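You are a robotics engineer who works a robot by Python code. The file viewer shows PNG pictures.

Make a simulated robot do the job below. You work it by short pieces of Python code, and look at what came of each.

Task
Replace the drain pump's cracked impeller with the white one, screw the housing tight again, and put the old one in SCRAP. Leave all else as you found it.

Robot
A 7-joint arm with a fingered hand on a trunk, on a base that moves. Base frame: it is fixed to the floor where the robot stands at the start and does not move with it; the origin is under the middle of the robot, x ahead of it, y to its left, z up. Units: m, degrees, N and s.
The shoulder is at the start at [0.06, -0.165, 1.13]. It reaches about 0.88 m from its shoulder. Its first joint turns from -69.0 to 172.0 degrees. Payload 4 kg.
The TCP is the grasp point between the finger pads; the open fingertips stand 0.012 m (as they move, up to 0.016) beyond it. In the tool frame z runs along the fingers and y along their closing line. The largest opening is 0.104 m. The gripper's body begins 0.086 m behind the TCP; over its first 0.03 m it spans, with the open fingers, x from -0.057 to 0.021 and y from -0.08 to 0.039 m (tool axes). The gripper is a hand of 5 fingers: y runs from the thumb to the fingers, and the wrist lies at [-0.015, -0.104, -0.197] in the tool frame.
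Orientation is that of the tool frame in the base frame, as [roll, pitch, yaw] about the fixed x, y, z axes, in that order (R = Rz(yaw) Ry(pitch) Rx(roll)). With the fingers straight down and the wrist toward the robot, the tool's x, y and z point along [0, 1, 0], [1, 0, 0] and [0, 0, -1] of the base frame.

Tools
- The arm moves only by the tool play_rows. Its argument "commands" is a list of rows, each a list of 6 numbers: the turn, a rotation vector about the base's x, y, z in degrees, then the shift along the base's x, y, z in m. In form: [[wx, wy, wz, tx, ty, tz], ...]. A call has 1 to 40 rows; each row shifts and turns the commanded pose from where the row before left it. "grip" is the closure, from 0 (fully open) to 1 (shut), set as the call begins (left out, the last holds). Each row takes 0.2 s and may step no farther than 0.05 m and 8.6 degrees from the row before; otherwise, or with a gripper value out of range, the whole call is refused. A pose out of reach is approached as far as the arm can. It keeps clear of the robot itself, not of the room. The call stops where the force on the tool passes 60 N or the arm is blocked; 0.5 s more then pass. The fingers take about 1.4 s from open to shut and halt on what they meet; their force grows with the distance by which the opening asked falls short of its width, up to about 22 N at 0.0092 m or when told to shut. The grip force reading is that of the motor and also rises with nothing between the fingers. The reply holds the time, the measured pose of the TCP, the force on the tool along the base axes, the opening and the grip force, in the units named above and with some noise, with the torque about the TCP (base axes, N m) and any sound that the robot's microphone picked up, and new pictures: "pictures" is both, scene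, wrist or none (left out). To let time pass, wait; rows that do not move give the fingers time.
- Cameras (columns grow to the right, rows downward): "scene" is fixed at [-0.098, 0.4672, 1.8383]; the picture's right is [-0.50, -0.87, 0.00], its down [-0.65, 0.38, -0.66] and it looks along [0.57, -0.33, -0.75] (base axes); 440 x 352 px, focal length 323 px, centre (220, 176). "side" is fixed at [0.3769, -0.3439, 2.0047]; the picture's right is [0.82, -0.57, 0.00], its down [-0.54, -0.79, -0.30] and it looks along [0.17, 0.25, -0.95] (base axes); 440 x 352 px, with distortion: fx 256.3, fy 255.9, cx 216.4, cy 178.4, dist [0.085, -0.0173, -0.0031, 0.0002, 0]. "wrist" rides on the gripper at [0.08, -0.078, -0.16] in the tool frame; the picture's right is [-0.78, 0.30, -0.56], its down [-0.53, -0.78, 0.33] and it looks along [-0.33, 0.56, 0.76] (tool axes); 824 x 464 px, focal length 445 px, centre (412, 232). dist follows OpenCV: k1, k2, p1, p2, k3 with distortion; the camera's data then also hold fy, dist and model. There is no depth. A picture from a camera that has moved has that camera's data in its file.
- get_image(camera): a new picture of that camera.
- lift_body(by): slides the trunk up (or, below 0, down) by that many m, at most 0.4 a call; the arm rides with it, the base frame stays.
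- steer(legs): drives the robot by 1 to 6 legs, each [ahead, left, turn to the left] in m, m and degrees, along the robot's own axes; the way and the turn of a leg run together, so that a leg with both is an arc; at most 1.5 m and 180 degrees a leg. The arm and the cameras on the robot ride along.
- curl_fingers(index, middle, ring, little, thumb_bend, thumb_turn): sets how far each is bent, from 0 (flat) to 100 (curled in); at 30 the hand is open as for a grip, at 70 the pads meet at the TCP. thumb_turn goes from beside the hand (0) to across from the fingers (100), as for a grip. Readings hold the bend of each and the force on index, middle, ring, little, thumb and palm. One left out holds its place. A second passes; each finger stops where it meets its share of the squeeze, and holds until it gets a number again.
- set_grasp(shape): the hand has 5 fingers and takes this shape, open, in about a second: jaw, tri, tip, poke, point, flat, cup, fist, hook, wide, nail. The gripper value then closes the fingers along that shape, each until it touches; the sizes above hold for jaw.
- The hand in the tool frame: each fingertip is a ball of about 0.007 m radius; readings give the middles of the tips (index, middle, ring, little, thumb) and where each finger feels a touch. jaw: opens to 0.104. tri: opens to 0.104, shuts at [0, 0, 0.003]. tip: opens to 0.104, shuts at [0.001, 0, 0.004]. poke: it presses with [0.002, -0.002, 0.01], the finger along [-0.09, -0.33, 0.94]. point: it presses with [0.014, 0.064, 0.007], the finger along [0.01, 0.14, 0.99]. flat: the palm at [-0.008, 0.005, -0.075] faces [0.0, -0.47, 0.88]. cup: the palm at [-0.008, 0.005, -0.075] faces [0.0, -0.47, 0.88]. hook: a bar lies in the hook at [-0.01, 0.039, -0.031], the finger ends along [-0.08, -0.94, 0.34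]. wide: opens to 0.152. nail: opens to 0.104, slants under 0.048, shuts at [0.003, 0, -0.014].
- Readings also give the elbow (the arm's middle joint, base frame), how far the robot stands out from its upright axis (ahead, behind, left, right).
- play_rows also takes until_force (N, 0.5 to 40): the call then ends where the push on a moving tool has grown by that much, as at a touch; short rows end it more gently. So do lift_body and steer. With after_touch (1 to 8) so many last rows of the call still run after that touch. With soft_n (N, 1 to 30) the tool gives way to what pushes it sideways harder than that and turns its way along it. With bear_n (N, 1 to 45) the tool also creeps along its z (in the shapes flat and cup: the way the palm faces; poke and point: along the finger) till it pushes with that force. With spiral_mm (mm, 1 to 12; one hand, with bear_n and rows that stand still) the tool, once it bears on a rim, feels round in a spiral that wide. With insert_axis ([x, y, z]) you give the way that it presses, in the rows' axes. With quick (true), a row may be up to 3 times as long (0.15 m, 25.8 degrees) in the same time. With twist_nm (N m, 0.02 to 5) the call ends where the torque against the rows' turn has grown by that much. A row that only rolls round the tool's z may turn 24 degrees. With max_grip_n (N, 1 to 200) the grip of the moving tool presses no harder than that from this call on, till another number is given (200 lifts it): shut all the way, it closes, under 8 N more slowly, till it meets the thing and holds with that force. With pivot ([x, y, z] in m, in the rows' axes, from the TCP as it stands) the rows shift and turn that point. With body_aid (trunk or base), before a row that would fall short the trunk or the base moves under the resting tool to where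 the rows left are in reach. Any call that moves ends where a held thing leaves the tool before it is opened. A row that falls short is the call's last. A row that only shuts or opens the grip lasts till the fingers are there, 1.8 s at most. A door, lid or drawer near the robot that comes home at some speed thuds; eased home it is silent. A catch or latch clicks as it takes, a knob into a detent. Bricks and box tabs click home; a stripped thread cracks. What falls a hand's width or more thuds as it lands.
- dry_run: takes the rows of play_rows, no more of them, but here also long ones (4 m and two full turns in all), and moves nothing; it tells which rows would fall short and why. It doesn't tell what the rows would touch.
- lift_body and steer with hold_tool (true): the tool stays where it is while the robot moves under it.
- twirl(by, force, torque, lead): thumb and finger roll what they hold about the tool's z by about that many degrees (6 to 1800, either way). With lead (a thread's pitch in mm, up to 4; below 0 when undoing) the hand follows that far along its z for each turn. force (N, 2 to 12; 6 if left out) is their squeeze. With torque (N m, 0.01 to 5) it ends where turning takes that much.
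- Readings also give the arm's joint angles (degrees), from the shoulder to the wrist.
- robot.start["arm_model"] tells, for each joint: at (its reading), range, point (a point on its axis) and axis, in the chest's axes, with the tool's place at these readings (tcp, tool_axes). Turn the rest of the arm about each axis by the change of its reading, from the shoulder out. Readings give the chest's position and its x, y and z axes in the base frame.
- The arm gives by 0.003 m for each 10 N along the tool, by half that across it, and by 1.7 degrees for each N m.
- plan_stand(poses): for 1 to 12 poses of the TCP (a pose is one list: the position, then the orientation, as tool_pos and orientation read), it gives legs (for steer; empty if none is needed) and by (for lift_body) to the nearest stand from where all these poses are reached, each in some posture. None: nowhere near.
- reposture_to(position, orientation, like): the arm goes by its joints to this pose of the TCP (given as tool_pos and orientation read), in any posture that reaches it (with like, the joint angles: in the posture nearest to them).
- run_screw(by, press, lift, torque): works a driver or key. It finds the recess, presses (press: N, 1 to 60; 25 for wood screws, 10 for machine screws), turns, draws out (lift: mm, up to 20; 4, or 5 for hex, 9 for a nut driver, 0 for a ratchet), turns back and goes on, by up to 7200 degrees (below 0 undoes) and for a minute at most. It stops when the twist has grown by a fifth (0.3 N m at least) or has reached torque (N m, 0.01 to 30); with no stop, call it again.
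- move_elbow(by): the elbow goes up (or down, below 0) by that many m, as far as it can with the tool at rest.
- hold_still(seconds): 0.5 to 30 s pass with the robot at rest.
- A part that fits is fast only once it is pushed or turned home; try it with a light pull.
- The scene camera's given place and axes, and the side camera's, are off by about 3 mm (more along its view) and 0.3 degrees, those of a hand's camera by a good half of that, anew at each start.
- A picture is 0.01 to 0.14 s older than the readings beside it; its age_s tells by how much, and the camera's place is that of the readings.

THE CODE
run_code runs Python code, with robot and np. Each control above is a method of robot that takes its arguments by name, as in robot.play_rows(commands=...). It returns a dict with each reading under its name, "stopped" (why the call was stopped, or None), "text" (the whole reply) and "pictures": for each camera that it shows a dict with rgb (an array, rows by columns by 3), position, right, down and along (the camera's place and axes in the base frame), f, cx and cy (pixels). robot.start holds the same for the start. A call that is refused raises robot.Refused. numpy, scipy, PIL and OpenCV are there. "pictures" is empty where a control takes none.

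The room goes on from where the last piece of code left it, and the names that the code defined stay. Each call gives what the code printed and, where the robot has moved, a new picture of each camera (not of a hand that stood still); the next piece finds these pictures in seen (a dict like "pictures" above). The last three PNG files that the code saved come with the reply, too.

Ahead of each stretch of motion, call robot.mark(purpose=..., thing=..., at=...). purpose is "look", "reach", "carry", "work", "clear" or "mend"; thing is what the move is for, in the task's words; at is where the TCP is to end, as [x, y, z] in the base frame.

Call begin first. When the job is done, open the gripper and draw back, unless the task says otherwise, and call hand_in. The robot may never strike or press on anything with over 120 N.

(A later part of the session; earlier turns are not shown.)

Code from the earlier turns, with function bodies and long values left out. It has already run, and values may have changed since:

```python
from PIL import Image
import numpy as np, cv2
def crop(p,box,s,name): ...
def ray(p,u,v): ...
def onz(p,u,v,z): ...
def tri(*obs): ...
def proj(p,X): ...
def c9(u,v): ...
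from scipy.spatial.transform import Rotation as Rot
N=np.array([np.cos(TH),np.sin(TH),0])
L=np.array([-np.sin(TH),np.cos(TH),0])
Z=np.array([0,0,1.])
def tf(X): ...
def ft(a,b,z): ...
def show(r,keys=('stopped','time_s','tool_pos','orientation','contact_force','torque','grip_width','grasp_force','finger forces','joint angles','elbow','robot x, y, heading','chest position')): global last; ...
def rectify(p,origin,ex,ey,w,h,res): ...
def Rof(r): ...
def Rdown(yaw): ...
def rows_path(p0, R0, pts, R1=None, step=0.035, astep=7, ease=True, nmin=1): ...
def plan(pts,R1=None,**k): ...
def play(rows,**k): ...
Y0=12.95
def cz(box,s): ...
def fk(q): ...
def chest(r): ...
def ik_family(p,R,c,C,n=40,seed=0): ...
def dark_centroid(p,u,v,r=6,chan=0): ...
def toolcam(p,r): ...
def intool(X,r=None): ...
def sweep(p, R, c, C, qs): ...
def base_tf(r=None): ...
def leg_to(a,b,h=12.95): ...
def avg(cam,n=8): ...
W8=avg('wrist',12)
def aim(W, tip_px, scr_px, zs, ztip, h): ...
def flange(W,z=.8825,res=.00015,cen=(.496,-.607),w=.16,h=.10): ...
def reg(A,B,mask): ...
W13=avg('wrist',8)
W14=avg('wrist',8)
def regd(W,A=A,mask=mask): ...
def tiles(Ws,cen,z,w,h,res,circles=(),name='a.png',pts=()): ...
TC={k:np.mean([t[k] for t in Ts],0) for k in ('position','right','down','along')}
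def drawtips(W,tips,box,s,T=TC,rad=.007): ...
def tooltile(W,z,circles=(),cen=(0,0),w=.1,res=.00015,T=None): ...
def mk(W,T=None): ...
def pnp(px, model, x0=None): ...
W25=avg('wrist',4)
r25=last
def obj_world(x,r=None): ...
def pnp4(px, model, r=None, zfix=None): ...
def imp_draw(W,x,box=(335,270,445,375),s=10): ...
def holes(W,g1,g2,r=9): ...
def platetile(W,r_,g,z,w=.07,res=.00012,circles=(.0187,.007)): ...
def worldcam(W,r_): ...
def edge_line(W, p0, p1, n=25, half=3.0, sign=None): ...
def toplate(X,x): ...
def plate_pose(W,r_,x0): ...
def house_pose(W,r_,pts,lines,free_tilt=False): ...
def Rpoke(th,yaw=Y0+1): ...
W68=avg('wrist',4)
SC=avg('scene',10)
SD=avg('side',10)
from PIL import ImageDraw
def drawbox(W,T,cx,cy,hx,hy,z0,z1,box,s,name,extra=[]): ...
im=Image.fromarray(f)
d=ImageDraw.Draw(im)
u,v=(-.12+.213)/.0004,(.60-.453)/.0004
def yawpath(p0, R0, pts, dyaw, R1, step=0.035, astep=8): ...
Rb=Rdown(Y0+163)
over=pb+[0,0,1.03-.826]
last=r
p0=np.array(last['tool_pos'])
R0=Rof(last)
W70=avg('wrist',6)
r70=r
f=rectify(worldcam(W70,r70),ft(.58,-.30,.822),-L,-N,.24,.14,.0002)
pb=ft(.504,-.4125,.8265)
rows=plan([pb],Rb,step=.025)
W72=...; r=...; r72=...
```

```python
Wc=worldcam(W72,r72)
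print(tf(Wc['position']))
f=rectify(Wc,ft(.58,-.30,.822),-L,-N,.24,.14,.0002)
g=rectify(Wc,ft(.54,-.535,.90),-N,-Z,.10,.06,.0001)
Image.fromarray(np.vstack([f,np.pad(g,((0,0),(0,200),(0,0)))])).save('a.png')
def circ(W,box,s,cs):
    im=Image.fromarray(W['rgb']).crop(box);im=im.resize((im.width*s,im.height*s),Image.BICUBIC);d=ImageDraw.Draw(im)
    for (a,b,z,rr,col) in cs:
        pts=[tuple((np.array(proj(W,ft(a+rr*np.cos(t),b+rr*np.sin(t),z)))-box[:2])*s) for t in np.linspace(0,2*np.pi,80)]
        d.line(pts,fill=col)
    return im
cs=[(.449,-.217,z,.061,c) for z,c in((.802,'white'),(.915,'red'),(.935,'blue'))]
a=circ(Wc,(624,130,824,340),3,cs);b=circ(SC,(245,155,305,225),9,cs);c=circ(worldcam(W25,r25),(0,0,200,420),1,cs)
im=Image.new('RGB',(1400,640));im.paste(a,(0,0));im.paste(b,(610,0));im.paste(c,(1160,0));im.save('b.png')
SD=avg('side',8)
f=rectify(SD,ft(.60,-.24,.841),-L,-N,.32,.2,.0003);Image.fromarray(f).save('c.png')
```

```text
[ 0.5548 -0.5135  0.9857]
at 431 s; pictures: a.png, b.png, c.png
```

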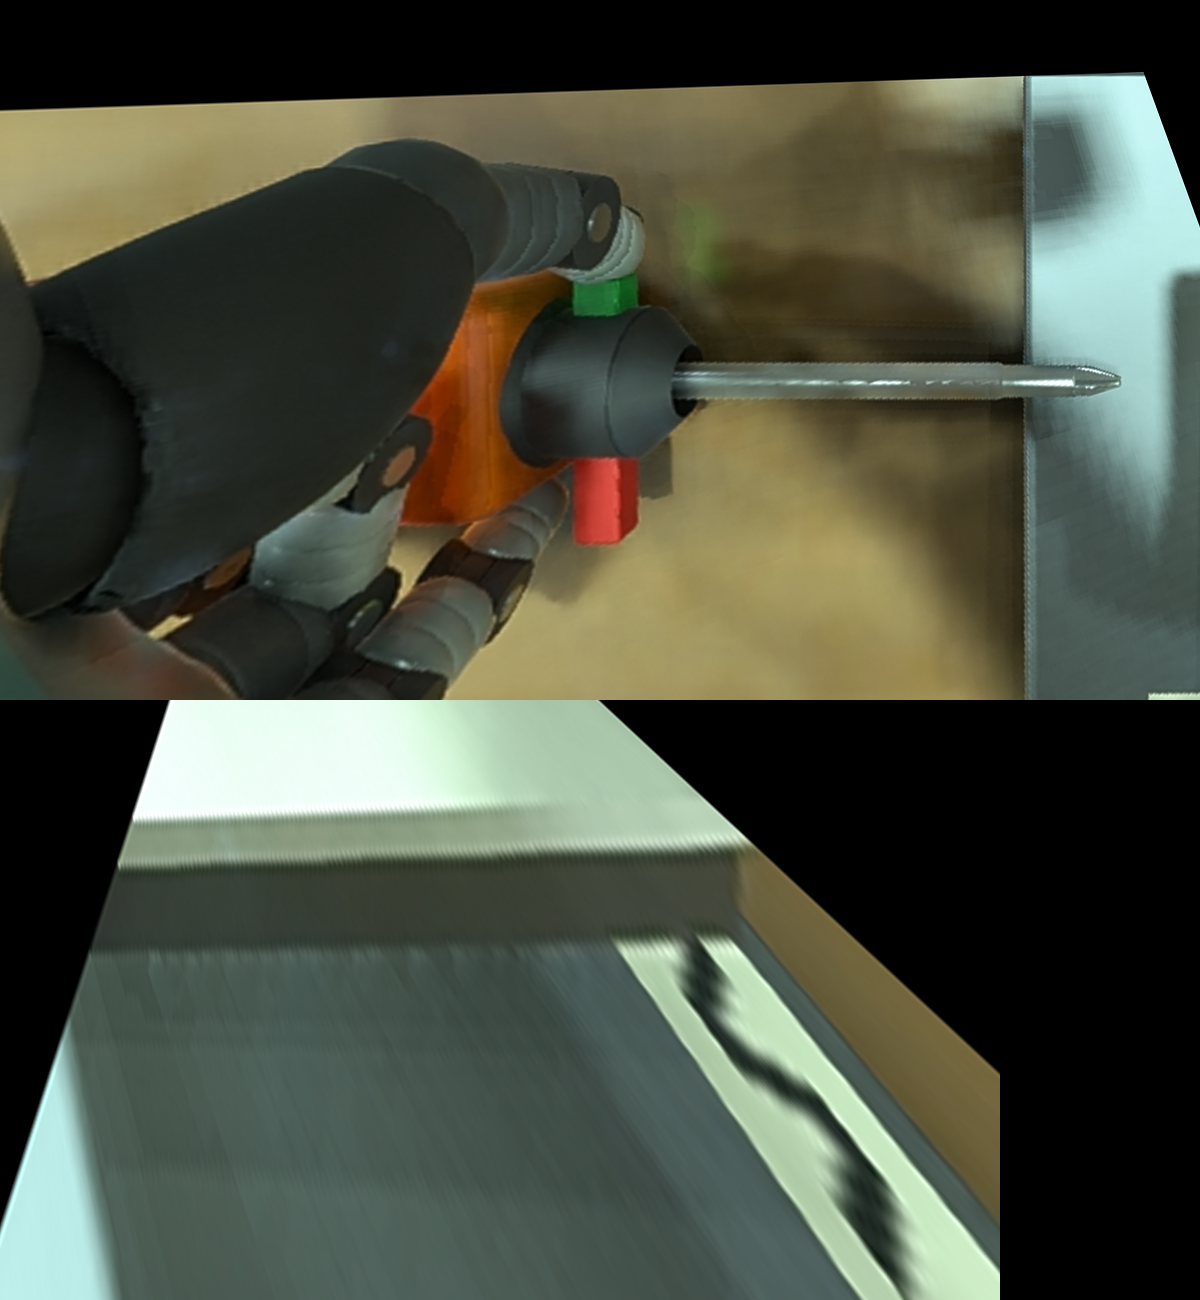

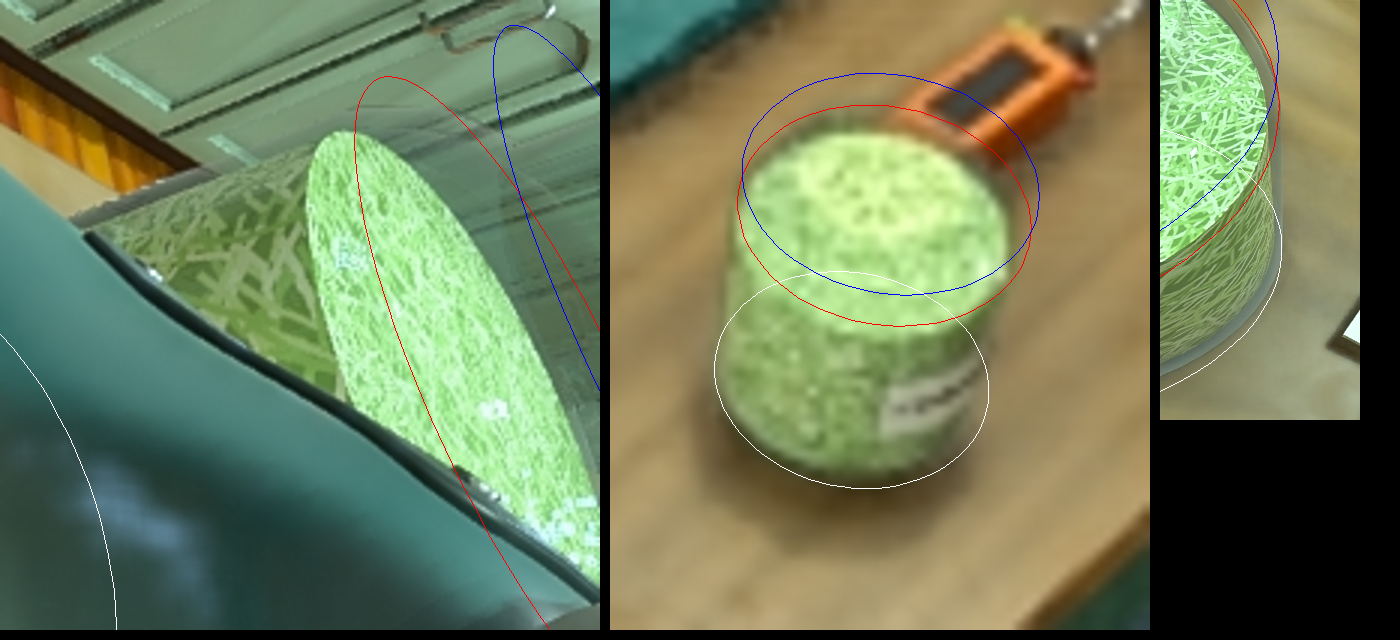

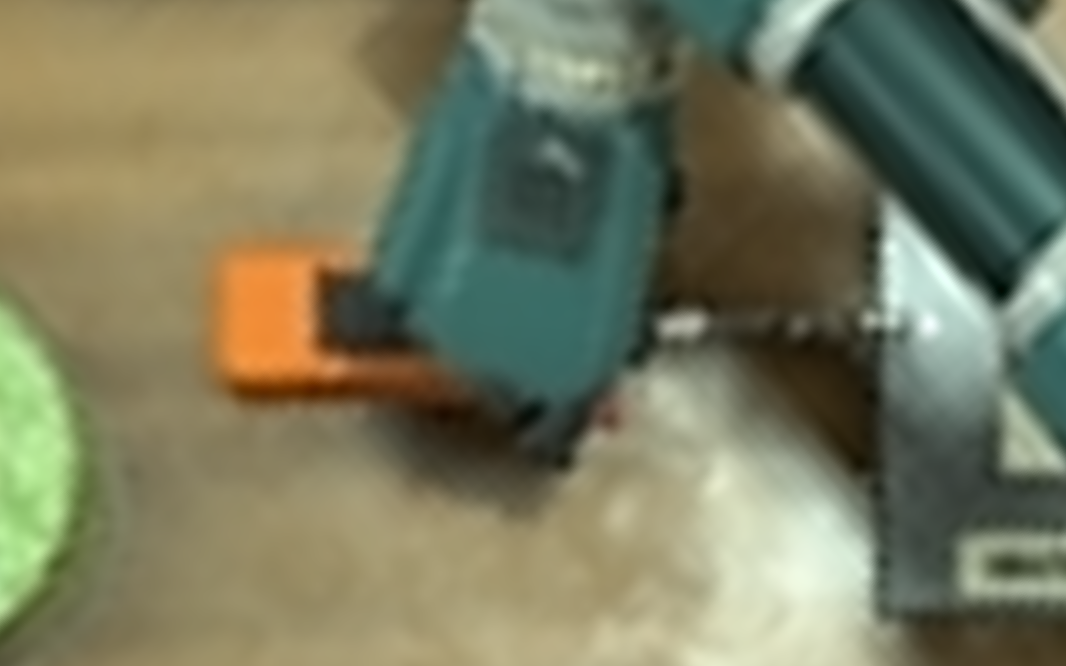

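```python
R180=Rdown(Y0+180)
pg=ft(.506,-.341,.8255)
robot.mark(purpose='mend',thing='fallen electric driver: grip its rear',at=list(map(float,pg)))
r=play([[0]*6],grip=.3,max_grip_n=200)
p0=np.array(last['tool_pos'])
rows=plan([p0+[0,0,.03]+L*.01,pg+[0,0,.042]],R180,step=.025)
r=play(rows)
r=robot.set_grasp(shape='tri');last=r
W73=avg('wrist',4);r73=r
f=rectify(worldcam(W73,r73),ft(.58,-.30,.822),-L,-N,.24,.14,.0002);Image.fromarray(f).save('b.png')
print(tf(np.array(r['tool_pos'])))
```

```text
stopped None
time_s 432.3
tool_pos [0.5848, -0.2906, 0.8258]
orientation [-179.7, 0.2, -93.9]
contact_force [0.5, -0.1, -0.4]
torque [0.02, 0.0, 0.0]
grip_width 0.0721
grasp_force 0.1
finger forces [0.1, 0.0, 0.0, 0.0, 0.0, 0.1]
joint angles [60.8, 18.9, -74.1, 60.9, 94.2, -101.2, -121.7]
elbow [0.4843, -0.5256, 1.0821]
robot x, y, heading [0.082, -0.3584, 13.6]
chest position [0.0896, -0.3585, 1.2377]
* mean force [-0.08, -0.11, 0.13]
* joints allow a turn about the tool's z of [220.0, -70.0]
table frame [ 0.5048 -0.4143  0.8258]
stopped None
time_s 433.9
tool_pos [0.5698, -0.2168, 0.8693]
orientation [179.9, -0.1, -77.3]
contact_force [0.5, 0.3, -0.7]
torque [0.03, 0.0, 0.0]
grip_width 0.0719
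grasp_force 0.2
finger forces [0.0, 0.0, 0.0, 0.0, 0.0, 0.1]
joint angles [70.2, 6.5, -84.6, 54.1, 100.1, -105.4, -129.4]
elbow [0.5011, -0.4485, 1.1216]
robot x, y, heading [0.082, -0.3584, 13.6]
chest position [0.0896, -0.358, 1.2367]
* joints allow a turn about the tool's z of [220.0, -50.0]
table frame [ 0.5067 -0.339   0.8693]
[ 0.5067 -0.3392  0.8692]
at 435 s; pictures: scene, wrist, side, b.png
```

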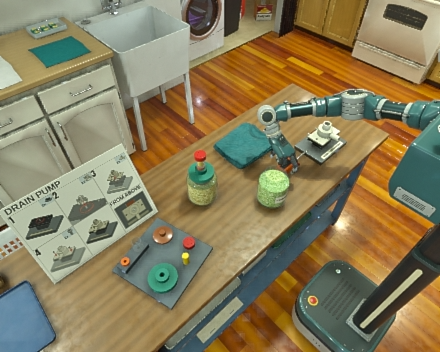

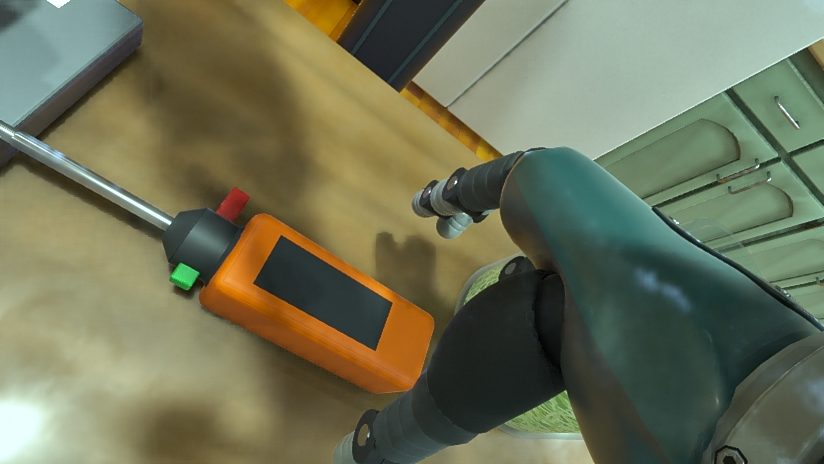

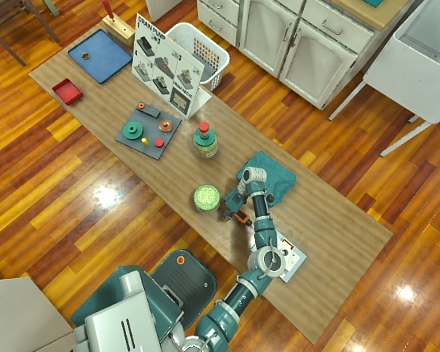

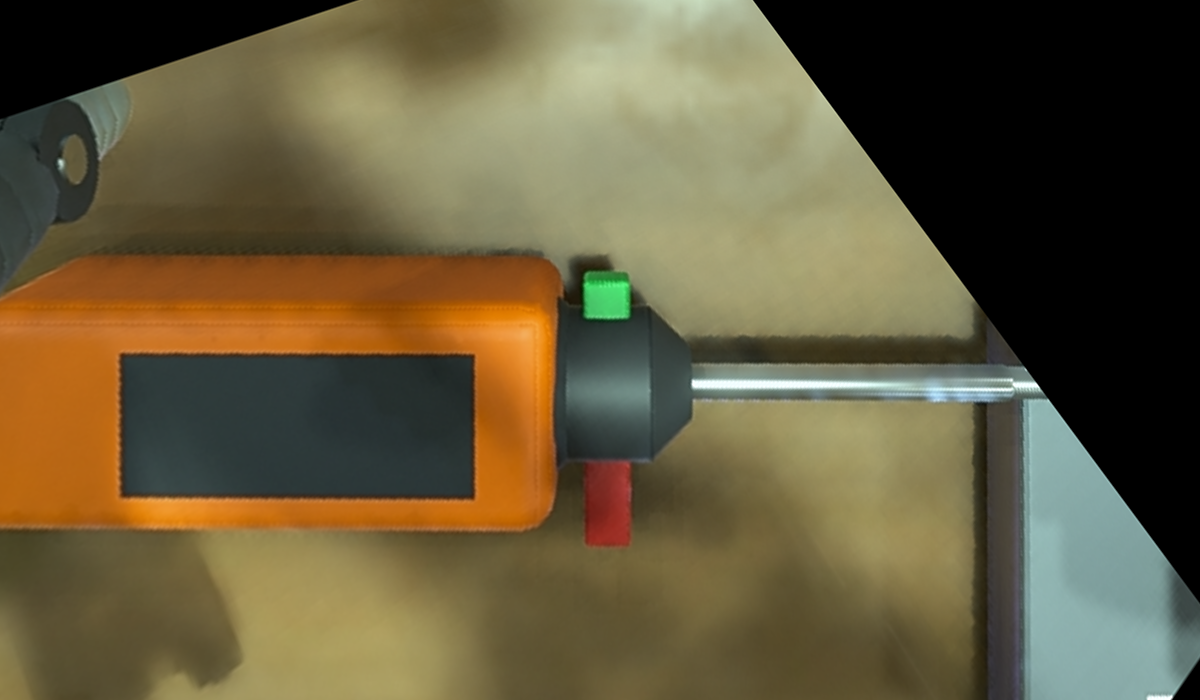

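```python
pg=ft(.506,-.3405,.8255)
rows=plan([pg],R180,step=.02)
r=play(rows,grip=.3,until_force=5)
if r['stopped'] is None:
    r=play([[0]*6],grip=1.0,max_grip_n=200)
    print(r['fingertips'],r['touch'])
    W74=avg('wrist',4);r74=r
    if r['grasp_force']>18 and r['grip_width']>.028:
        robot.mark(purpose='mend',thing="electric driver: swing it upright in the fingers against the pump's plate",at=list(map(float,ft(.515,-.532,1.04))))
        p0=np.array(last['tool_pos'])
        r=play(plan([p0+[0,0,.034]+N*.009],None,step=.012));print(r['fingertips'])
        W75=avg('wrist',6);r75=r
        Image.fromarray(np.vstack([W74['rgb'],W75['rgb']])).save('a.png')
```

```text
stopped None
time_s 437.3
tool_pos [0.57, -0.2188, 0.8243]
orientation [179.8, -0.2, -76.9]
contact_force [-0.2, -0.6, -0.2]
torque [-0.03, 0.01, -0.04]
grip_width 0.0729
grasp_force 0.1
finger forces [0.1, 0.0, 0.0, 0.0, 0.0, 0.0]
joint angles [66.8, 4.2, -85.7, 48.1, 97.0, -102.9, -134.4]
elbow [0.4881, -0.4356, 1.1045]
robot x, y, heading [0.082, -0.3584, 13.6]
chest position [0.0895, -0.358, 1.2367]
* joints allow a turn about the tool's z of [230.0, -50.0]
table frame [ 0.5065 -0.341   0.8243]
stopped None
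time_s 439.6
tool_pos [0.5697, -0.2185, 0.8243]
orientation [179.9, -0.1, -76.9]
contact_force [-0.6, 0.2, -0.3]
torque [-0.02, 0.03, -0.03]
grip_width 0.0339
grasp_force 22.0
finger forces [10.9, 10.4, 0.0, 0.1, 20.6, 0.1]
joint angles [66.8, 4.2, -85.7, 48.1, 97.0, -102.9, -134.4]
elbow [0.4881, -0.4356, 1.1045]
robot x, y, heading [0.082, -0.3584, 13.6]
chest position [0.0893, -0.358, 1.2367]
* mean force [-0.32, -0.11, 0.24]
* touch [[0.0093, 0.0211, 0.0039], [-0.0075, 0.0207, 0.0043], None, None, [-0.0004, -0.0211, 0.0033]]
* joints allow a turn about the tool's z of [230.0, -50.0]
table frame [ 0.5062 -0.3406  0.8243]
[[0.0091, 0.0253, 0.0039], [-0.0082, 0.0262, 0.0044], [-0.0245, -0.0081, -0.0611], [-0.036, -0.0084, -0.0668], [0.001, -0.0255, 0.003]] [[0.0093, 0.0211, 0.0039], [-0.0075, 0.0207, 0.0043], None, None, [-0.0004, -0.0211, 0.0033]]
stopped None
time_s 441.0
tool_pos [0.5781, -0.2172, 0.8562]
orientation [179.8, 0.1, -76.9]
contact_force [-0.5, -0.6, -3.7]
torque [0.1, 0.0, -0.01]
grip_width 0.0324
grasp_force 21.8
finger forces [10.2, 10.8, 0.0, 0.0, 21.0, 0.0]
joint angles [69.2, 5.1, -83.8, 50.0, 98.0, -105.8, -132.8]
elbow [0.4965, -0.44, 1.1176]
robot x, y, heading [0.082, -0.3584, 13.6]
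chest position [0.09, -0.3579, 1.2367]
* touch [[0.0086, 0.0202, 0.0034], [-0.0076, 0.0206, 0.0039], None, None, [-0.0003, -0.0207, 0.0029]]
* joints allow a turn about the tool's z of [280.0, -50.0]
table frame [ 0.5147 -0.3412  0.8562]
[[0.0091, 0.0253, 0.0039], [-0.0082, 0.0262, 0.0044], [-0.025, -0.0049, -0.0655], [-0.0372, -0.0044, -0.0715], [0.001, -0.0255, 0.003]]
at 441 s; pictures: scene, wrist, side, a.png
```

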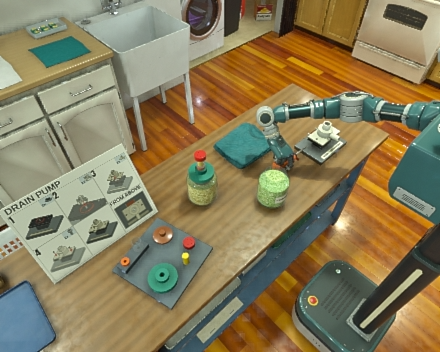

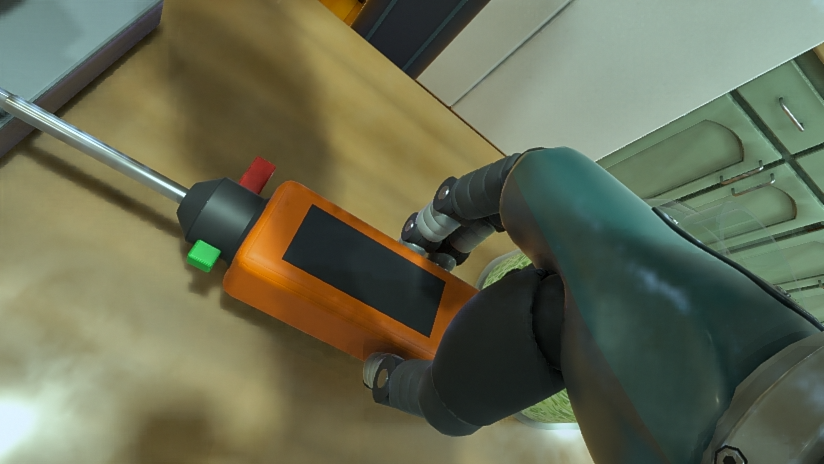

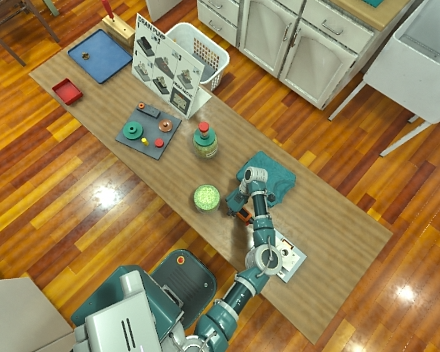

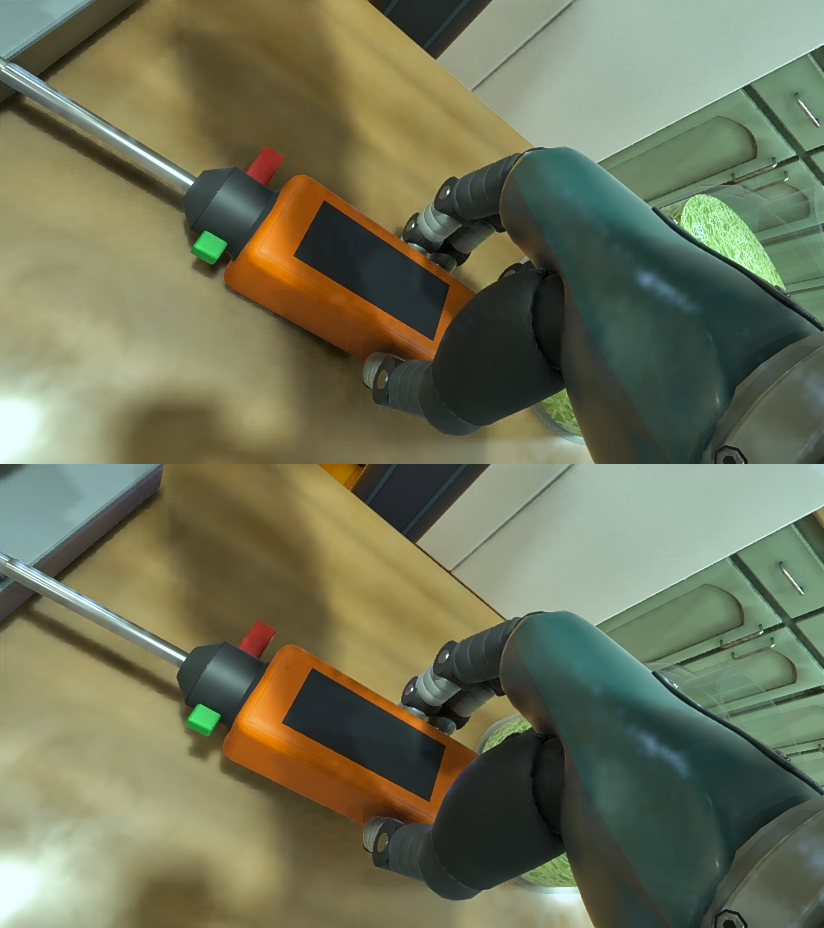

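```python
def ony(T,u,v,y):
    o,d=ray(T,u,v);return o+d*(y-o[1])/d[1]
def sideview(W,y=.002,x0=.20,z0=-.05,w=.26,h=.26,res=.0004):
    T=dict(TC);T['rgb']=W['rgb']
    return rectify(T,[x0,y,z0],np.array([-1.,0,0]),np.array([0,0,1.]),w,h,res)
def topview(W,z,x0=.20,y0=.05,w=.26,h=.1,res=.0003):
    T=dict(TC);T['rgb']=W['rgb']
    return rectify(T,[x0,y0,z],np.array([-1.,0,0]),np.array([0,-1.,0]),w,h,res)
Image.fromarray(np.hstack([sideview(W74,h=.14),sideview(W75,h=.14)])).save('a.png')
for W,pts in((W74,[(190,186),(5,70)]),(W75,[(184,660-464),(5,566-464)])):
    P=[ony(TC,*p,.002) for p in pts];print(np.round(P,4),np.degrees(np.arctan2(P[1][2]-P[0][2],P[1][0]-P[0][0])))
r=robot.hold_still(seconds=.5) if False else None
print(last['contact_force'],last['torque'])
```

```text
[[0.0978 0.002  0.004 ]
 [0.1602 0.002  0.0017]] -2.1456163852765946
[[0.0983 0.002  0.0141]
 [0.163  0.002  0.023 ]] 7.863667393436917
[-0.5, -0.6, -3.7] [0.1, 0.0, -0.01]
at 441 s; pictures: a.png
```

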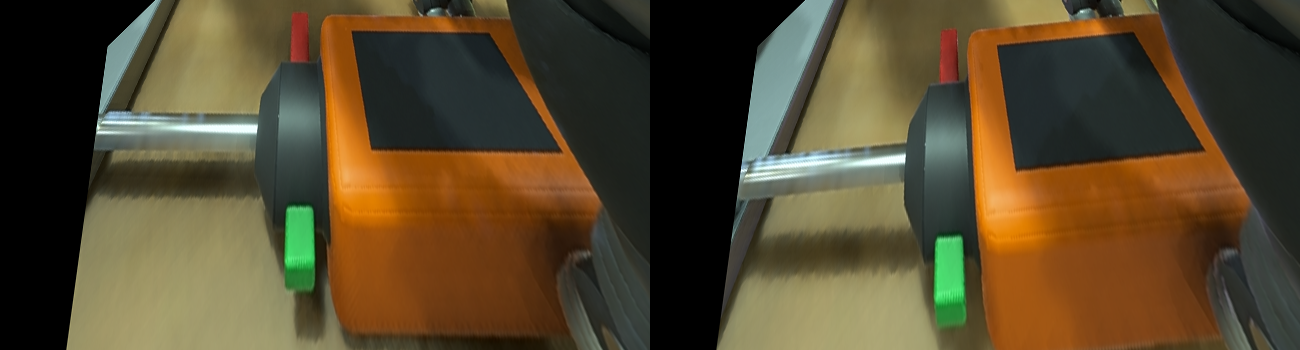

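```python
E=np.array([-.536,.870])
def arcp(th,ov):
    t=np.radians(th);u=np.array([-np.cos(t),-np.sin(t)]);n=np.array([np.sin(t),-np.cos(t)])*.003
    q=E+n-u*(.186-ov);return ft(.515,q[0],q[1]+.003)
p0=np.array(last['tool_pos'])
st=arcp(7,.016)+[0,0,-.008]
print(tf(st))
rows=plan([(p0+st)/2+[0,0,.004],st],None,step=.012)
r=play(rows,until_force=3)
if r['stopped'] is None:
    ths=np.r_[7,9,13,19,25,31,37,42,45]
    pts=[arcp(t,.016+.012*(t-7)/83) for t in ths]
    P=np.vstack([last['tool_pos']]+pts)
    rows=[list(map(float,np.r_[0,0,0,d])) for d in np.diff(P,axis=0)]
    print(robot.dry_run(commands=rows)['text'][:150])
    r=play(rows);print(r['fingertips'])
    W76=avg('wrist',4);r76=r
    Image.fromarray(sideview(W76)).save('a.png')
```

```text
[ 0.515  -0.3669  0.8827]
stopped None
time_s 443.1
tool_pos [0.5842, -0.2432, 0.8833]
orientation [179.9, 0.1, -76.9]
contact_force [0.4, -0.3, -3.0]
torque [0.16, 0.03, -0.02]
grip_width 0.0324
grasp_force 22.3
finger forces [10.0, 10.9, 0.0, 0.0, 21.0, 0.1]
joint angles [73.4, 10.6, -87.8, 56.9, 104.1, -105.5, -131.0]
elbow [0.5089, -0.4714, 1.1386]
robot x, y, heading [0.082, -0.3584, 13.6]
chest position [0.0912, -0.356, 1.2359]
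* touch [[0.0092, 0.022, 0.0042], [-0.0081, 0.0204, 0.0034], None, None, [0.0003, -0.0211, 0.0027]]
* joints allow a turn about the tool's z of [280.0, -50.0]
table frame [ 0.5148 -0.3679  0.8833]
every row is in reach
fingertips at the last pose, as now bent (base frame): [[0.573, -0.306, 0.984], [0.569, -0.289, 0.984], [0.595, -0.266, 1.054], 
stopped None
time_s 445.2
tool_pos [0.5945, -0.2914, 0.989]
orientation [179.8, 0.1, -76.9]
contact_force [-0.5, 0.0, -3.9]
torque [0.27, 0.05, 0.01]
grip_width 0.0322
grasp_force 22.2
finger forces [9.6, 11.9, 0.0, 0.0, 21.5, 0.1]
joint angles [87.8, 20.5, -95.1, 69.1, 118.7, -107.8, -127.9]
elbow [0.5221, -0.5251, 1.222]
robot x, y, heading [0.082, -0.3584, 13.6]
chest position [0.0903, -0.3589, 1.2375]
* touch [[0.0087, 0.0193, 0.0049], [-0.0082, 0.0206, 0.0028], None, None, [0.0009, -0.0223, 0.0031]]
* joints allow a turn about the tool's z of [280.0, -50.0]
table frame [ 0.5141 -0.4172  0.989 ]
[[0.0091, 0.0253, 0.0039], [-0.0083, 0.0242, 0.003], [-0.025, -0.0049, -0.0655], [-0.0372, -0.0044, -0.0715], [0.0013, -0.0274, 0.0029]]
at 445 s; pictures: scene, wrist, side, a.png
```

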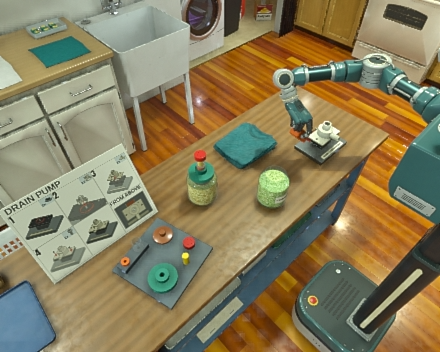

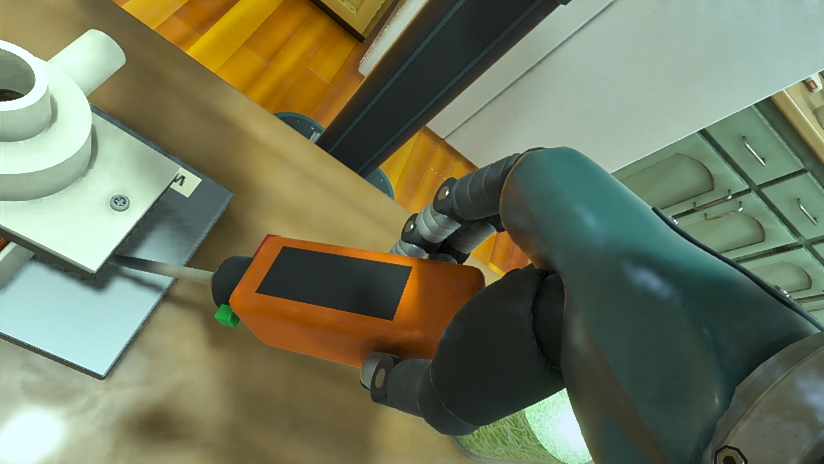

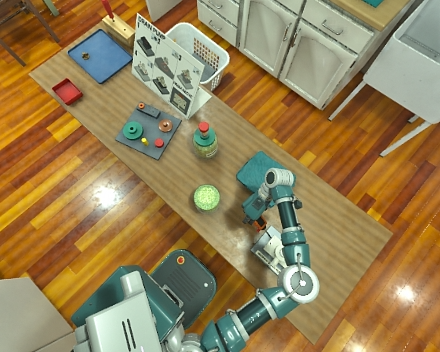

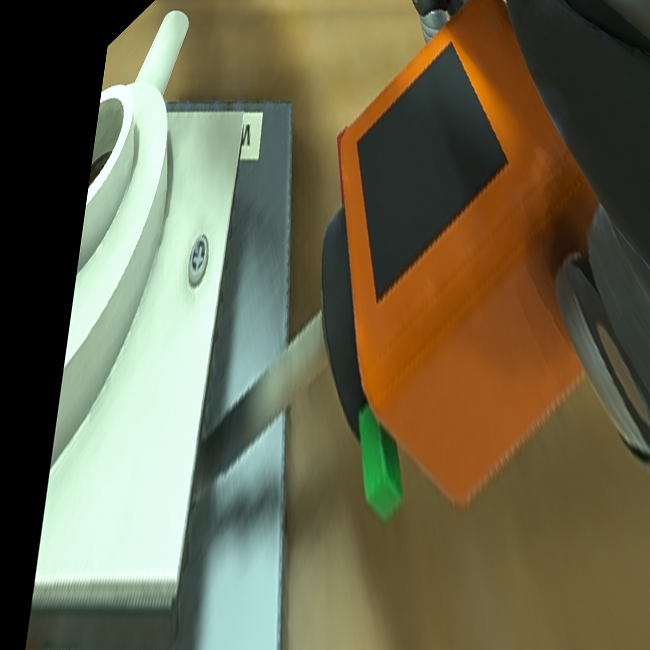

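```python
ths=np.r_[48,54,60,66,72,78,84,88,91,92.5]
pts=[arcp(t,.016+.012*(t-7)/83) for t in ths]
P=np.vstack([last['tool_pos']]+pts)
rows=[list(map(float,np.r_[0,0,0,d])) for d in np.diff(P,axis=0)]
d=robot.dry_run(commands=rows)['text'];print(d[:150])
if d.startswith('every'):
    r=play(rows);print(r['fingertips'])
    W77=avg('wrist',6);r77=r
    crop(W77,(220,180,560,464),3,'a.png')
```

```text
every row is in reach
fingertips at the last pose, as now bent (base frame): [[0.602, -0.425, 1.026], [0.599, -0.408, 1.027], [0.623, -0.385, 1.096], 
stopped None
time_s 447.6
tool_pos [0.625, -0.4099, 1.0308]
orientation [179.7, 0.1, -76.9]
contact_force [-0.9, 1.6, -3.4]
torque [0.22, 0.11, 0.03]
grip_width 0.0321
grasp_force 21.8
finger forces [9.9, 11.7, 0.0, 0.1, 21.1, 0.0]
joint angles [96.5, 34.3, -102.9, 73.5, 121.7, -111.6, -138.4]
elbow [0.5057, -0.6045, 1.2685]
robot x, y, heading [0.082, -0.3584, 13.6]
chest position [0.0914, -0.3583, 1.2377]
* touch [[0.0088, 0.0197, 0.0041], [-0.0091, 0.0205, 0.0032], None, None, [-0.0007, -0.0216, 0.0022]]
* joints allow a turn about the tool's z of [310.0, -40.0]
table frame [ 0.5172 -0.5395  1.0308]
[[0.0091, 0.0253, 0.0039], [-0.0088, 0.0254, 0.0028], [-0.025, -0.0049, -0.0655], [-0.0372, -0.0044, -0.0715], [-0.0014, -0.0256, 0.0025]]
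at 448 s; pictures: scene, wrist, side, a.png
```

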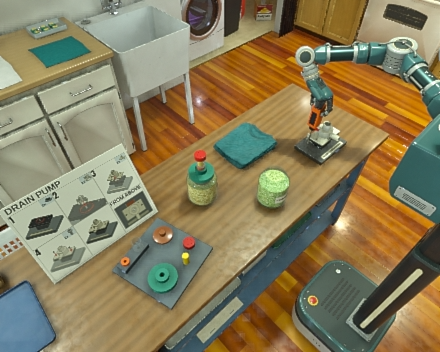

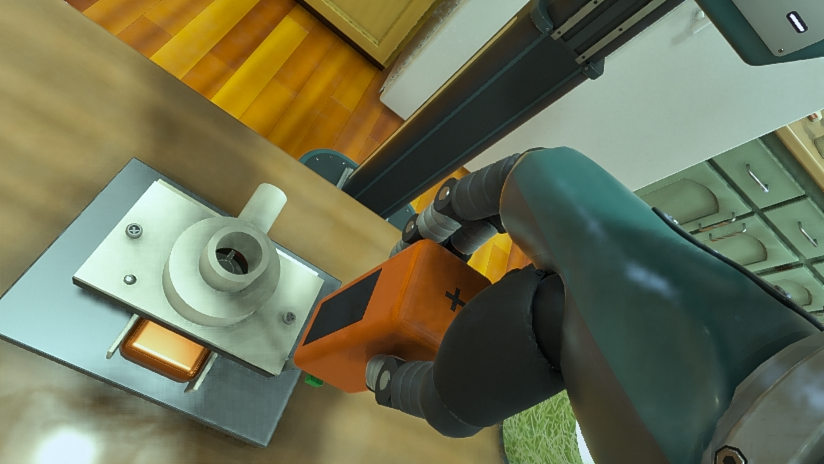

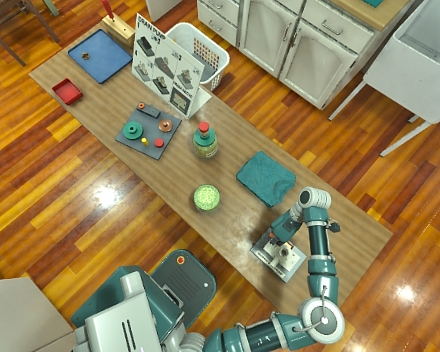

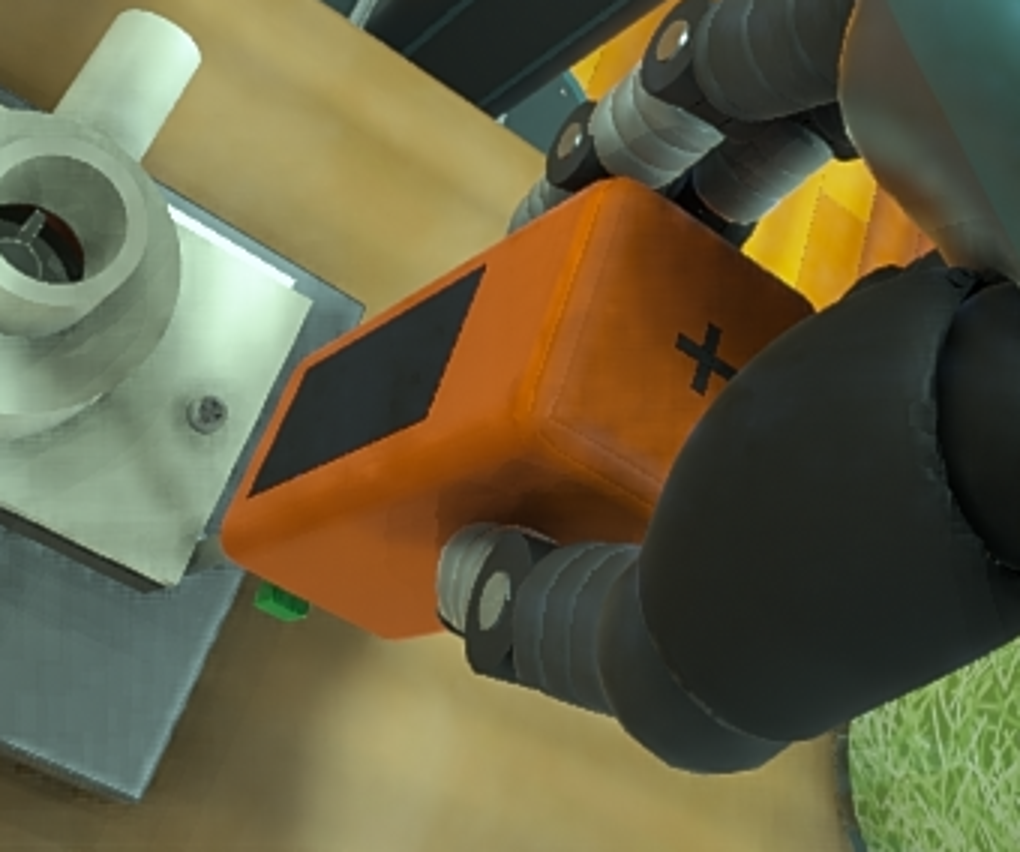

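```python
robot.mark(purpose='mend',thing='electric driver to the left housing screw, to check it is tight',at=list(map(float,ft(.496,-.551,1.08))))
p0=np.array(last['tool_pos'])
r=play([list(map(float,np.r_[0,0,0,L*.007])),list(map(float,np.r_[0,0,0,L*.008+Z*.002]))])
r=robot.lift_body(by=.085);show(r);print(r['fingertips'])
W78=avg('wrist',8);r78=r
crop(W78,(235,320,335,400),10,'a.png')
drawbox(W78,TC,0,0.001,.02,.021,-.033,.075,(240,190,560,450),3,'b.png')
```

```text
stopped None
time_s 448.3
tool_pos [0.6218, -0.3959, 1.0315]
orientation [179.8, -0.1, -76.9]
contact_force [0.4, 0.7, -3.6]
torque [0.15, 0.07, 0.02]
grip_width 0.032
grasp_force 22.2
finger forces [10.8, 9.9, 0.1, 0.0, 20.7, 0.0]
joint angles [97.7, 32.6, -104.2, 73.4, 123.3, -110.7, -137.3]
elbow [0.5087, -0.595, 1.2672]
robot x, y, heading [0.082, -0.3584, 13.6]
chest position [0.0902, -0.3588, 1.2372]
* touch [[0.0089, 0.0199, 0.0039], [-0.0087, 0.0194, 0.0033], None, None, [-0.0005, -0.0224, 0.003]]
* joints allow a turn about the tool's z of [290.0, -40.0]
table frame [ 0.5173 -0.5252  1.0315]
stopped None
time_s 449.9
tool_pos [0.623, -0.3973, 1.1167]
orientation [179.8, -0.3, -76.9]
contact_force [0.9, -1.0, -2.8]
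torque [0.05, 0.02, 0.02]
grip_width 0.032
grasp_force 22.0
finger forces [12.2, 9.1, 0.1, 0.1, 21.2, 0.0]
joint angles [97.6, 32.6, -104.3, 73.6, 123.1, -110.6, -137.1]
elbow [0.5071, -0.5959, 1.3552]
robot x, y, heading [0.082, -0.3584, 13.6]
chest position [0.0913, -0.3592, 1.3221]
* touch [[0.0087, 0.0209, 0.0041], [-0.0088, 0.02, 0.0037], None, None, [0.0008, -0.0208, 0.0027]]
table frame [ 0.5181 -0.5268  1.1167]
[[0.0083, 0.025, 0.0031], [-0.0088, 0.024, 0.0038], [-0.025, -0.0049, -0.0655], [-0.0372, -0.0044, -0.0715], [0.0017, -0.0262, 0.0029]]
at 450 s; pictures: scene, wrist, side, a.png, b.png
```

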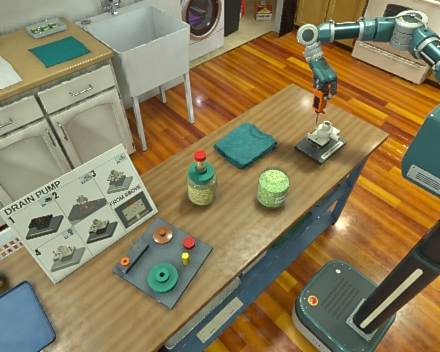

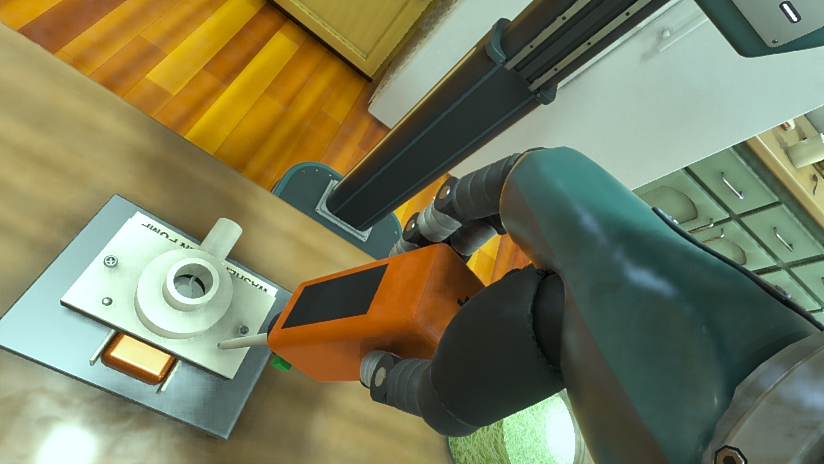

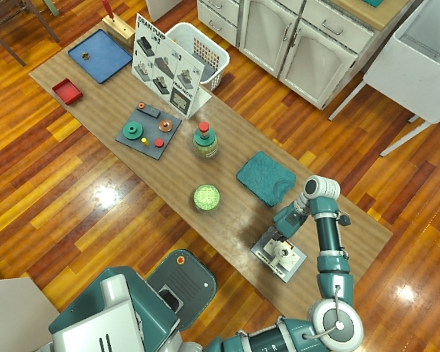

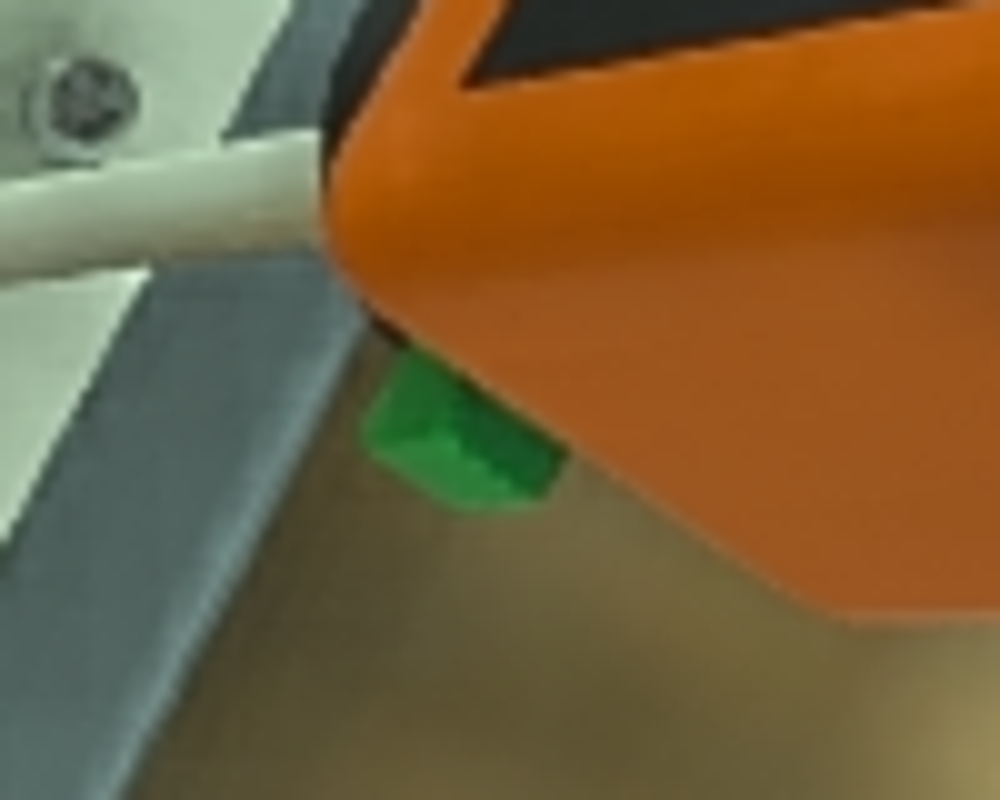

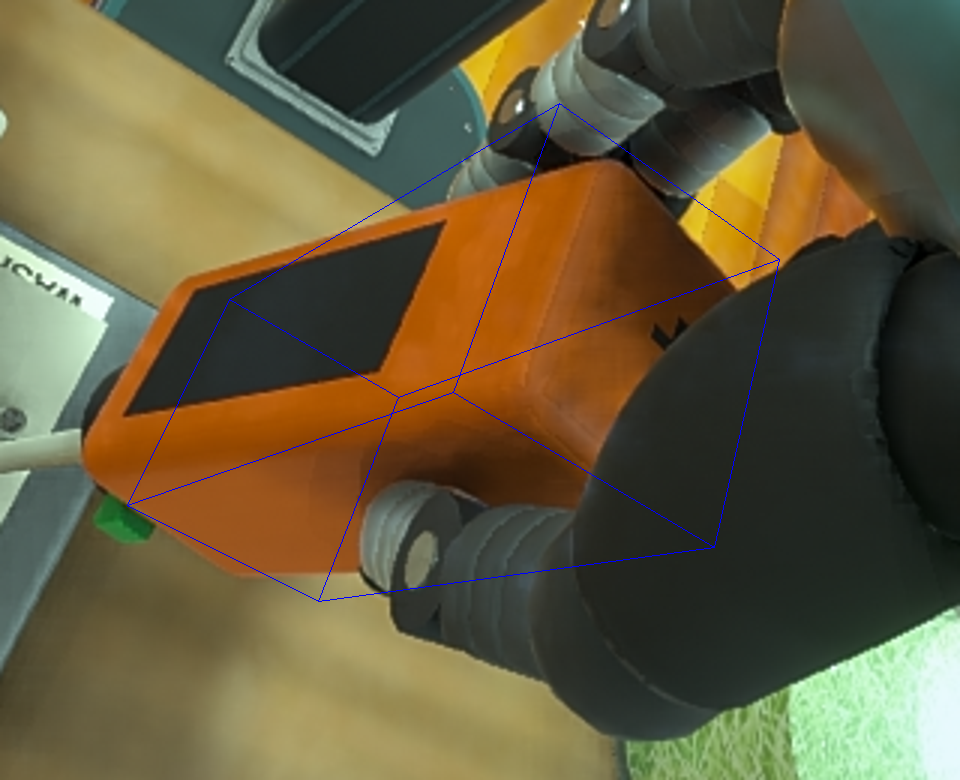

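```python
from scipy.optimize import least_squares
def padquad(W,seed=(338,298),s=4):
    box=(250,200,450,360)
    im=cv2.resize(W['rgb'][box[1]:box[3],box[0]:box[2]],None,fx=s,fy=s,interpolation=cv2.INTER_CUBIC).astype(float)
    o=im[...,0]-im[...,2]
    o=cv2.GaussianBlur(o,(0,0),1.5)
    sx,sy=int((seed[0]-box[0])*s),int((seed[1]-box[1])*s)
    m=(o<55).astype(np.uint8);m=cv2.morphologyEx(m,cv2.MORPH_OPEN,np.ones((5,5),np.uint8))
    n,lab=cv2.connectedComponents(m);m=(lab==lab[sy,sx]).astype(np.uint8)
    c=max(cv2.findContours(m,cv2.RETR_EXTERNAL,cv2.CHAIN_APPROX_NONE)[0],key=len)
    for e in np.arange(2,40,1.):
        q=cv2.approxPolyDP(c,e,True)
        if len(q)==4:break
    q=q[:,0].astype(float);c=c[:,0].astype(float);ls=[]
    for i in range(4):
        a,b=q[i],q[(i+1)%4];u=(b-a)/np.linalg.norm(b-a);t=(c-a)@u/np.linalg.norm(b-a);dd=np.abs((c-a)@[-u[1],u[0]])
        pts=c[(t>.12)&(t<.88)&(dd<8)];mu=pts.mean(0);v=np.linalg.svd(pts-mu)[2][1];ls.append((v,v@mu))
    Q=np.array([np.linalg.solve([ls[i-1][0],ls[i][0]],[ls[i-1][1],ls[i][1]]) for i in range(4)])
    return (Q+.5)/s+box[:2]
# driver frame: origin at the tip, z toward the tip, x = pad side, y = red side
PADP=np.array([[.02,.013,-.1266],[.02,-.013,-.1266],[.02,-.013,-.1906],[.02,.013,-.1906]])
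def drvpose(W,tip_px=None,seed=(338,298),x0=None,verbose=True):
    Q=padquad(W,seed)
    i=np.argsort(Q[:,0]*1.0-Q[:,1]*.4);front=Q[i[:2]];rear=Q[i[2:]]
    front=front[np.argsort(front[:,1])];rear=rear[np.argsort(-rear[:,1])];Q=np.vstack([front,rear])
    def res(x):
        R=Rot.from_rotvec(x[:3]);c=x[3:]
        f=lambda P:c+R.apply(np.array(P)+[0,0,.186])
        e=[np.array(proj(TC,f(P)))-q for P,q in zip(PADP,Q)]
        if tip_px is not None:e.append(2*(np.array(proj(TC,f([0,0,0])))-tip_px))
        return np.r_[np.concatenate(e),(c[1]-.001)/.001*.3]
    s=least_squares(res,[0,.1,0,0,0,.003] if x0 is None else x0);x=s.x;R=Rot.from_rotvec(x[:3])
    tip=x[3:]+R.apply([0,0,.186])
    if verbose:print('rot',np.degrees(x[:3]).round(1),'pinch',x[3:].round(4),'tip',tip.round(4),'tip px',np.round(proj(TC,tip),1),'res',np.abs(s.fun).max().round(2))
    return R,tip,x
crop(W78,(205,325,265,365),15,'a.png')
drvpose(W78);drvpose(W78,(217.5,346.3));drvpose(W68);drvpose(W68,(273,356.7));drvpose(W13);drvpose(W14);drvpose(W8);drvpose(W77)
```

```text
rot [ 2.7 12.7  3.8] pinch [-0.003   0.0036  0.0097] tip [ 0.0381 -0.0039  0.1909] tip px [217.2 345.1] res 0.77
rot [ 2.9 12.5  4. ] pinch [-0.0028  0.0034  0.0092] tip [ 0.0376 -0.0045  0.1906] tip px [217.5 346.2] res 0.71
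rot [-1.  -0.3  0.4] pinch [-0.0007  0.0034  0.0065] tip [-0.0017  0.0065  0.1925] tip px [271.7 356.4] res 0.72
rot [-1.1 -0.6  0.3] pinch [-0.0004  0.0031  0.0058] tip [-0.0024  0.0065  0.1918] tip px [272.9 356.7] res 0.66
rot [ 0.5 -0.7  1.2] pinch [-0.0014  0.0036  0.0084] tip [-0.0036  0.0018  0.1944] tip px [270.3 363.5] res 0.79
rot [-0.1 -0.1 12.6] pinch [-0.0016  0.004   0.0071] tip [-0.0021  0.0043  0.1931] tip px [270.7 359.4] res 0.9
rot [ 0.4 -0.3  0.7] pinch [-0.0014  0.0034  0.0078] tip [-0.0022  0.002   0.1938] tip px [269.1 362.4] res 0.72
rot [ 1.8 -0.4  0.5] pinch [-0.0045  0.0032  0.0087] tip [-0.0058 -0.0026  0.1947] tip px [270.  370.2] res 0.65
at 450 s; pictures: a.png
```

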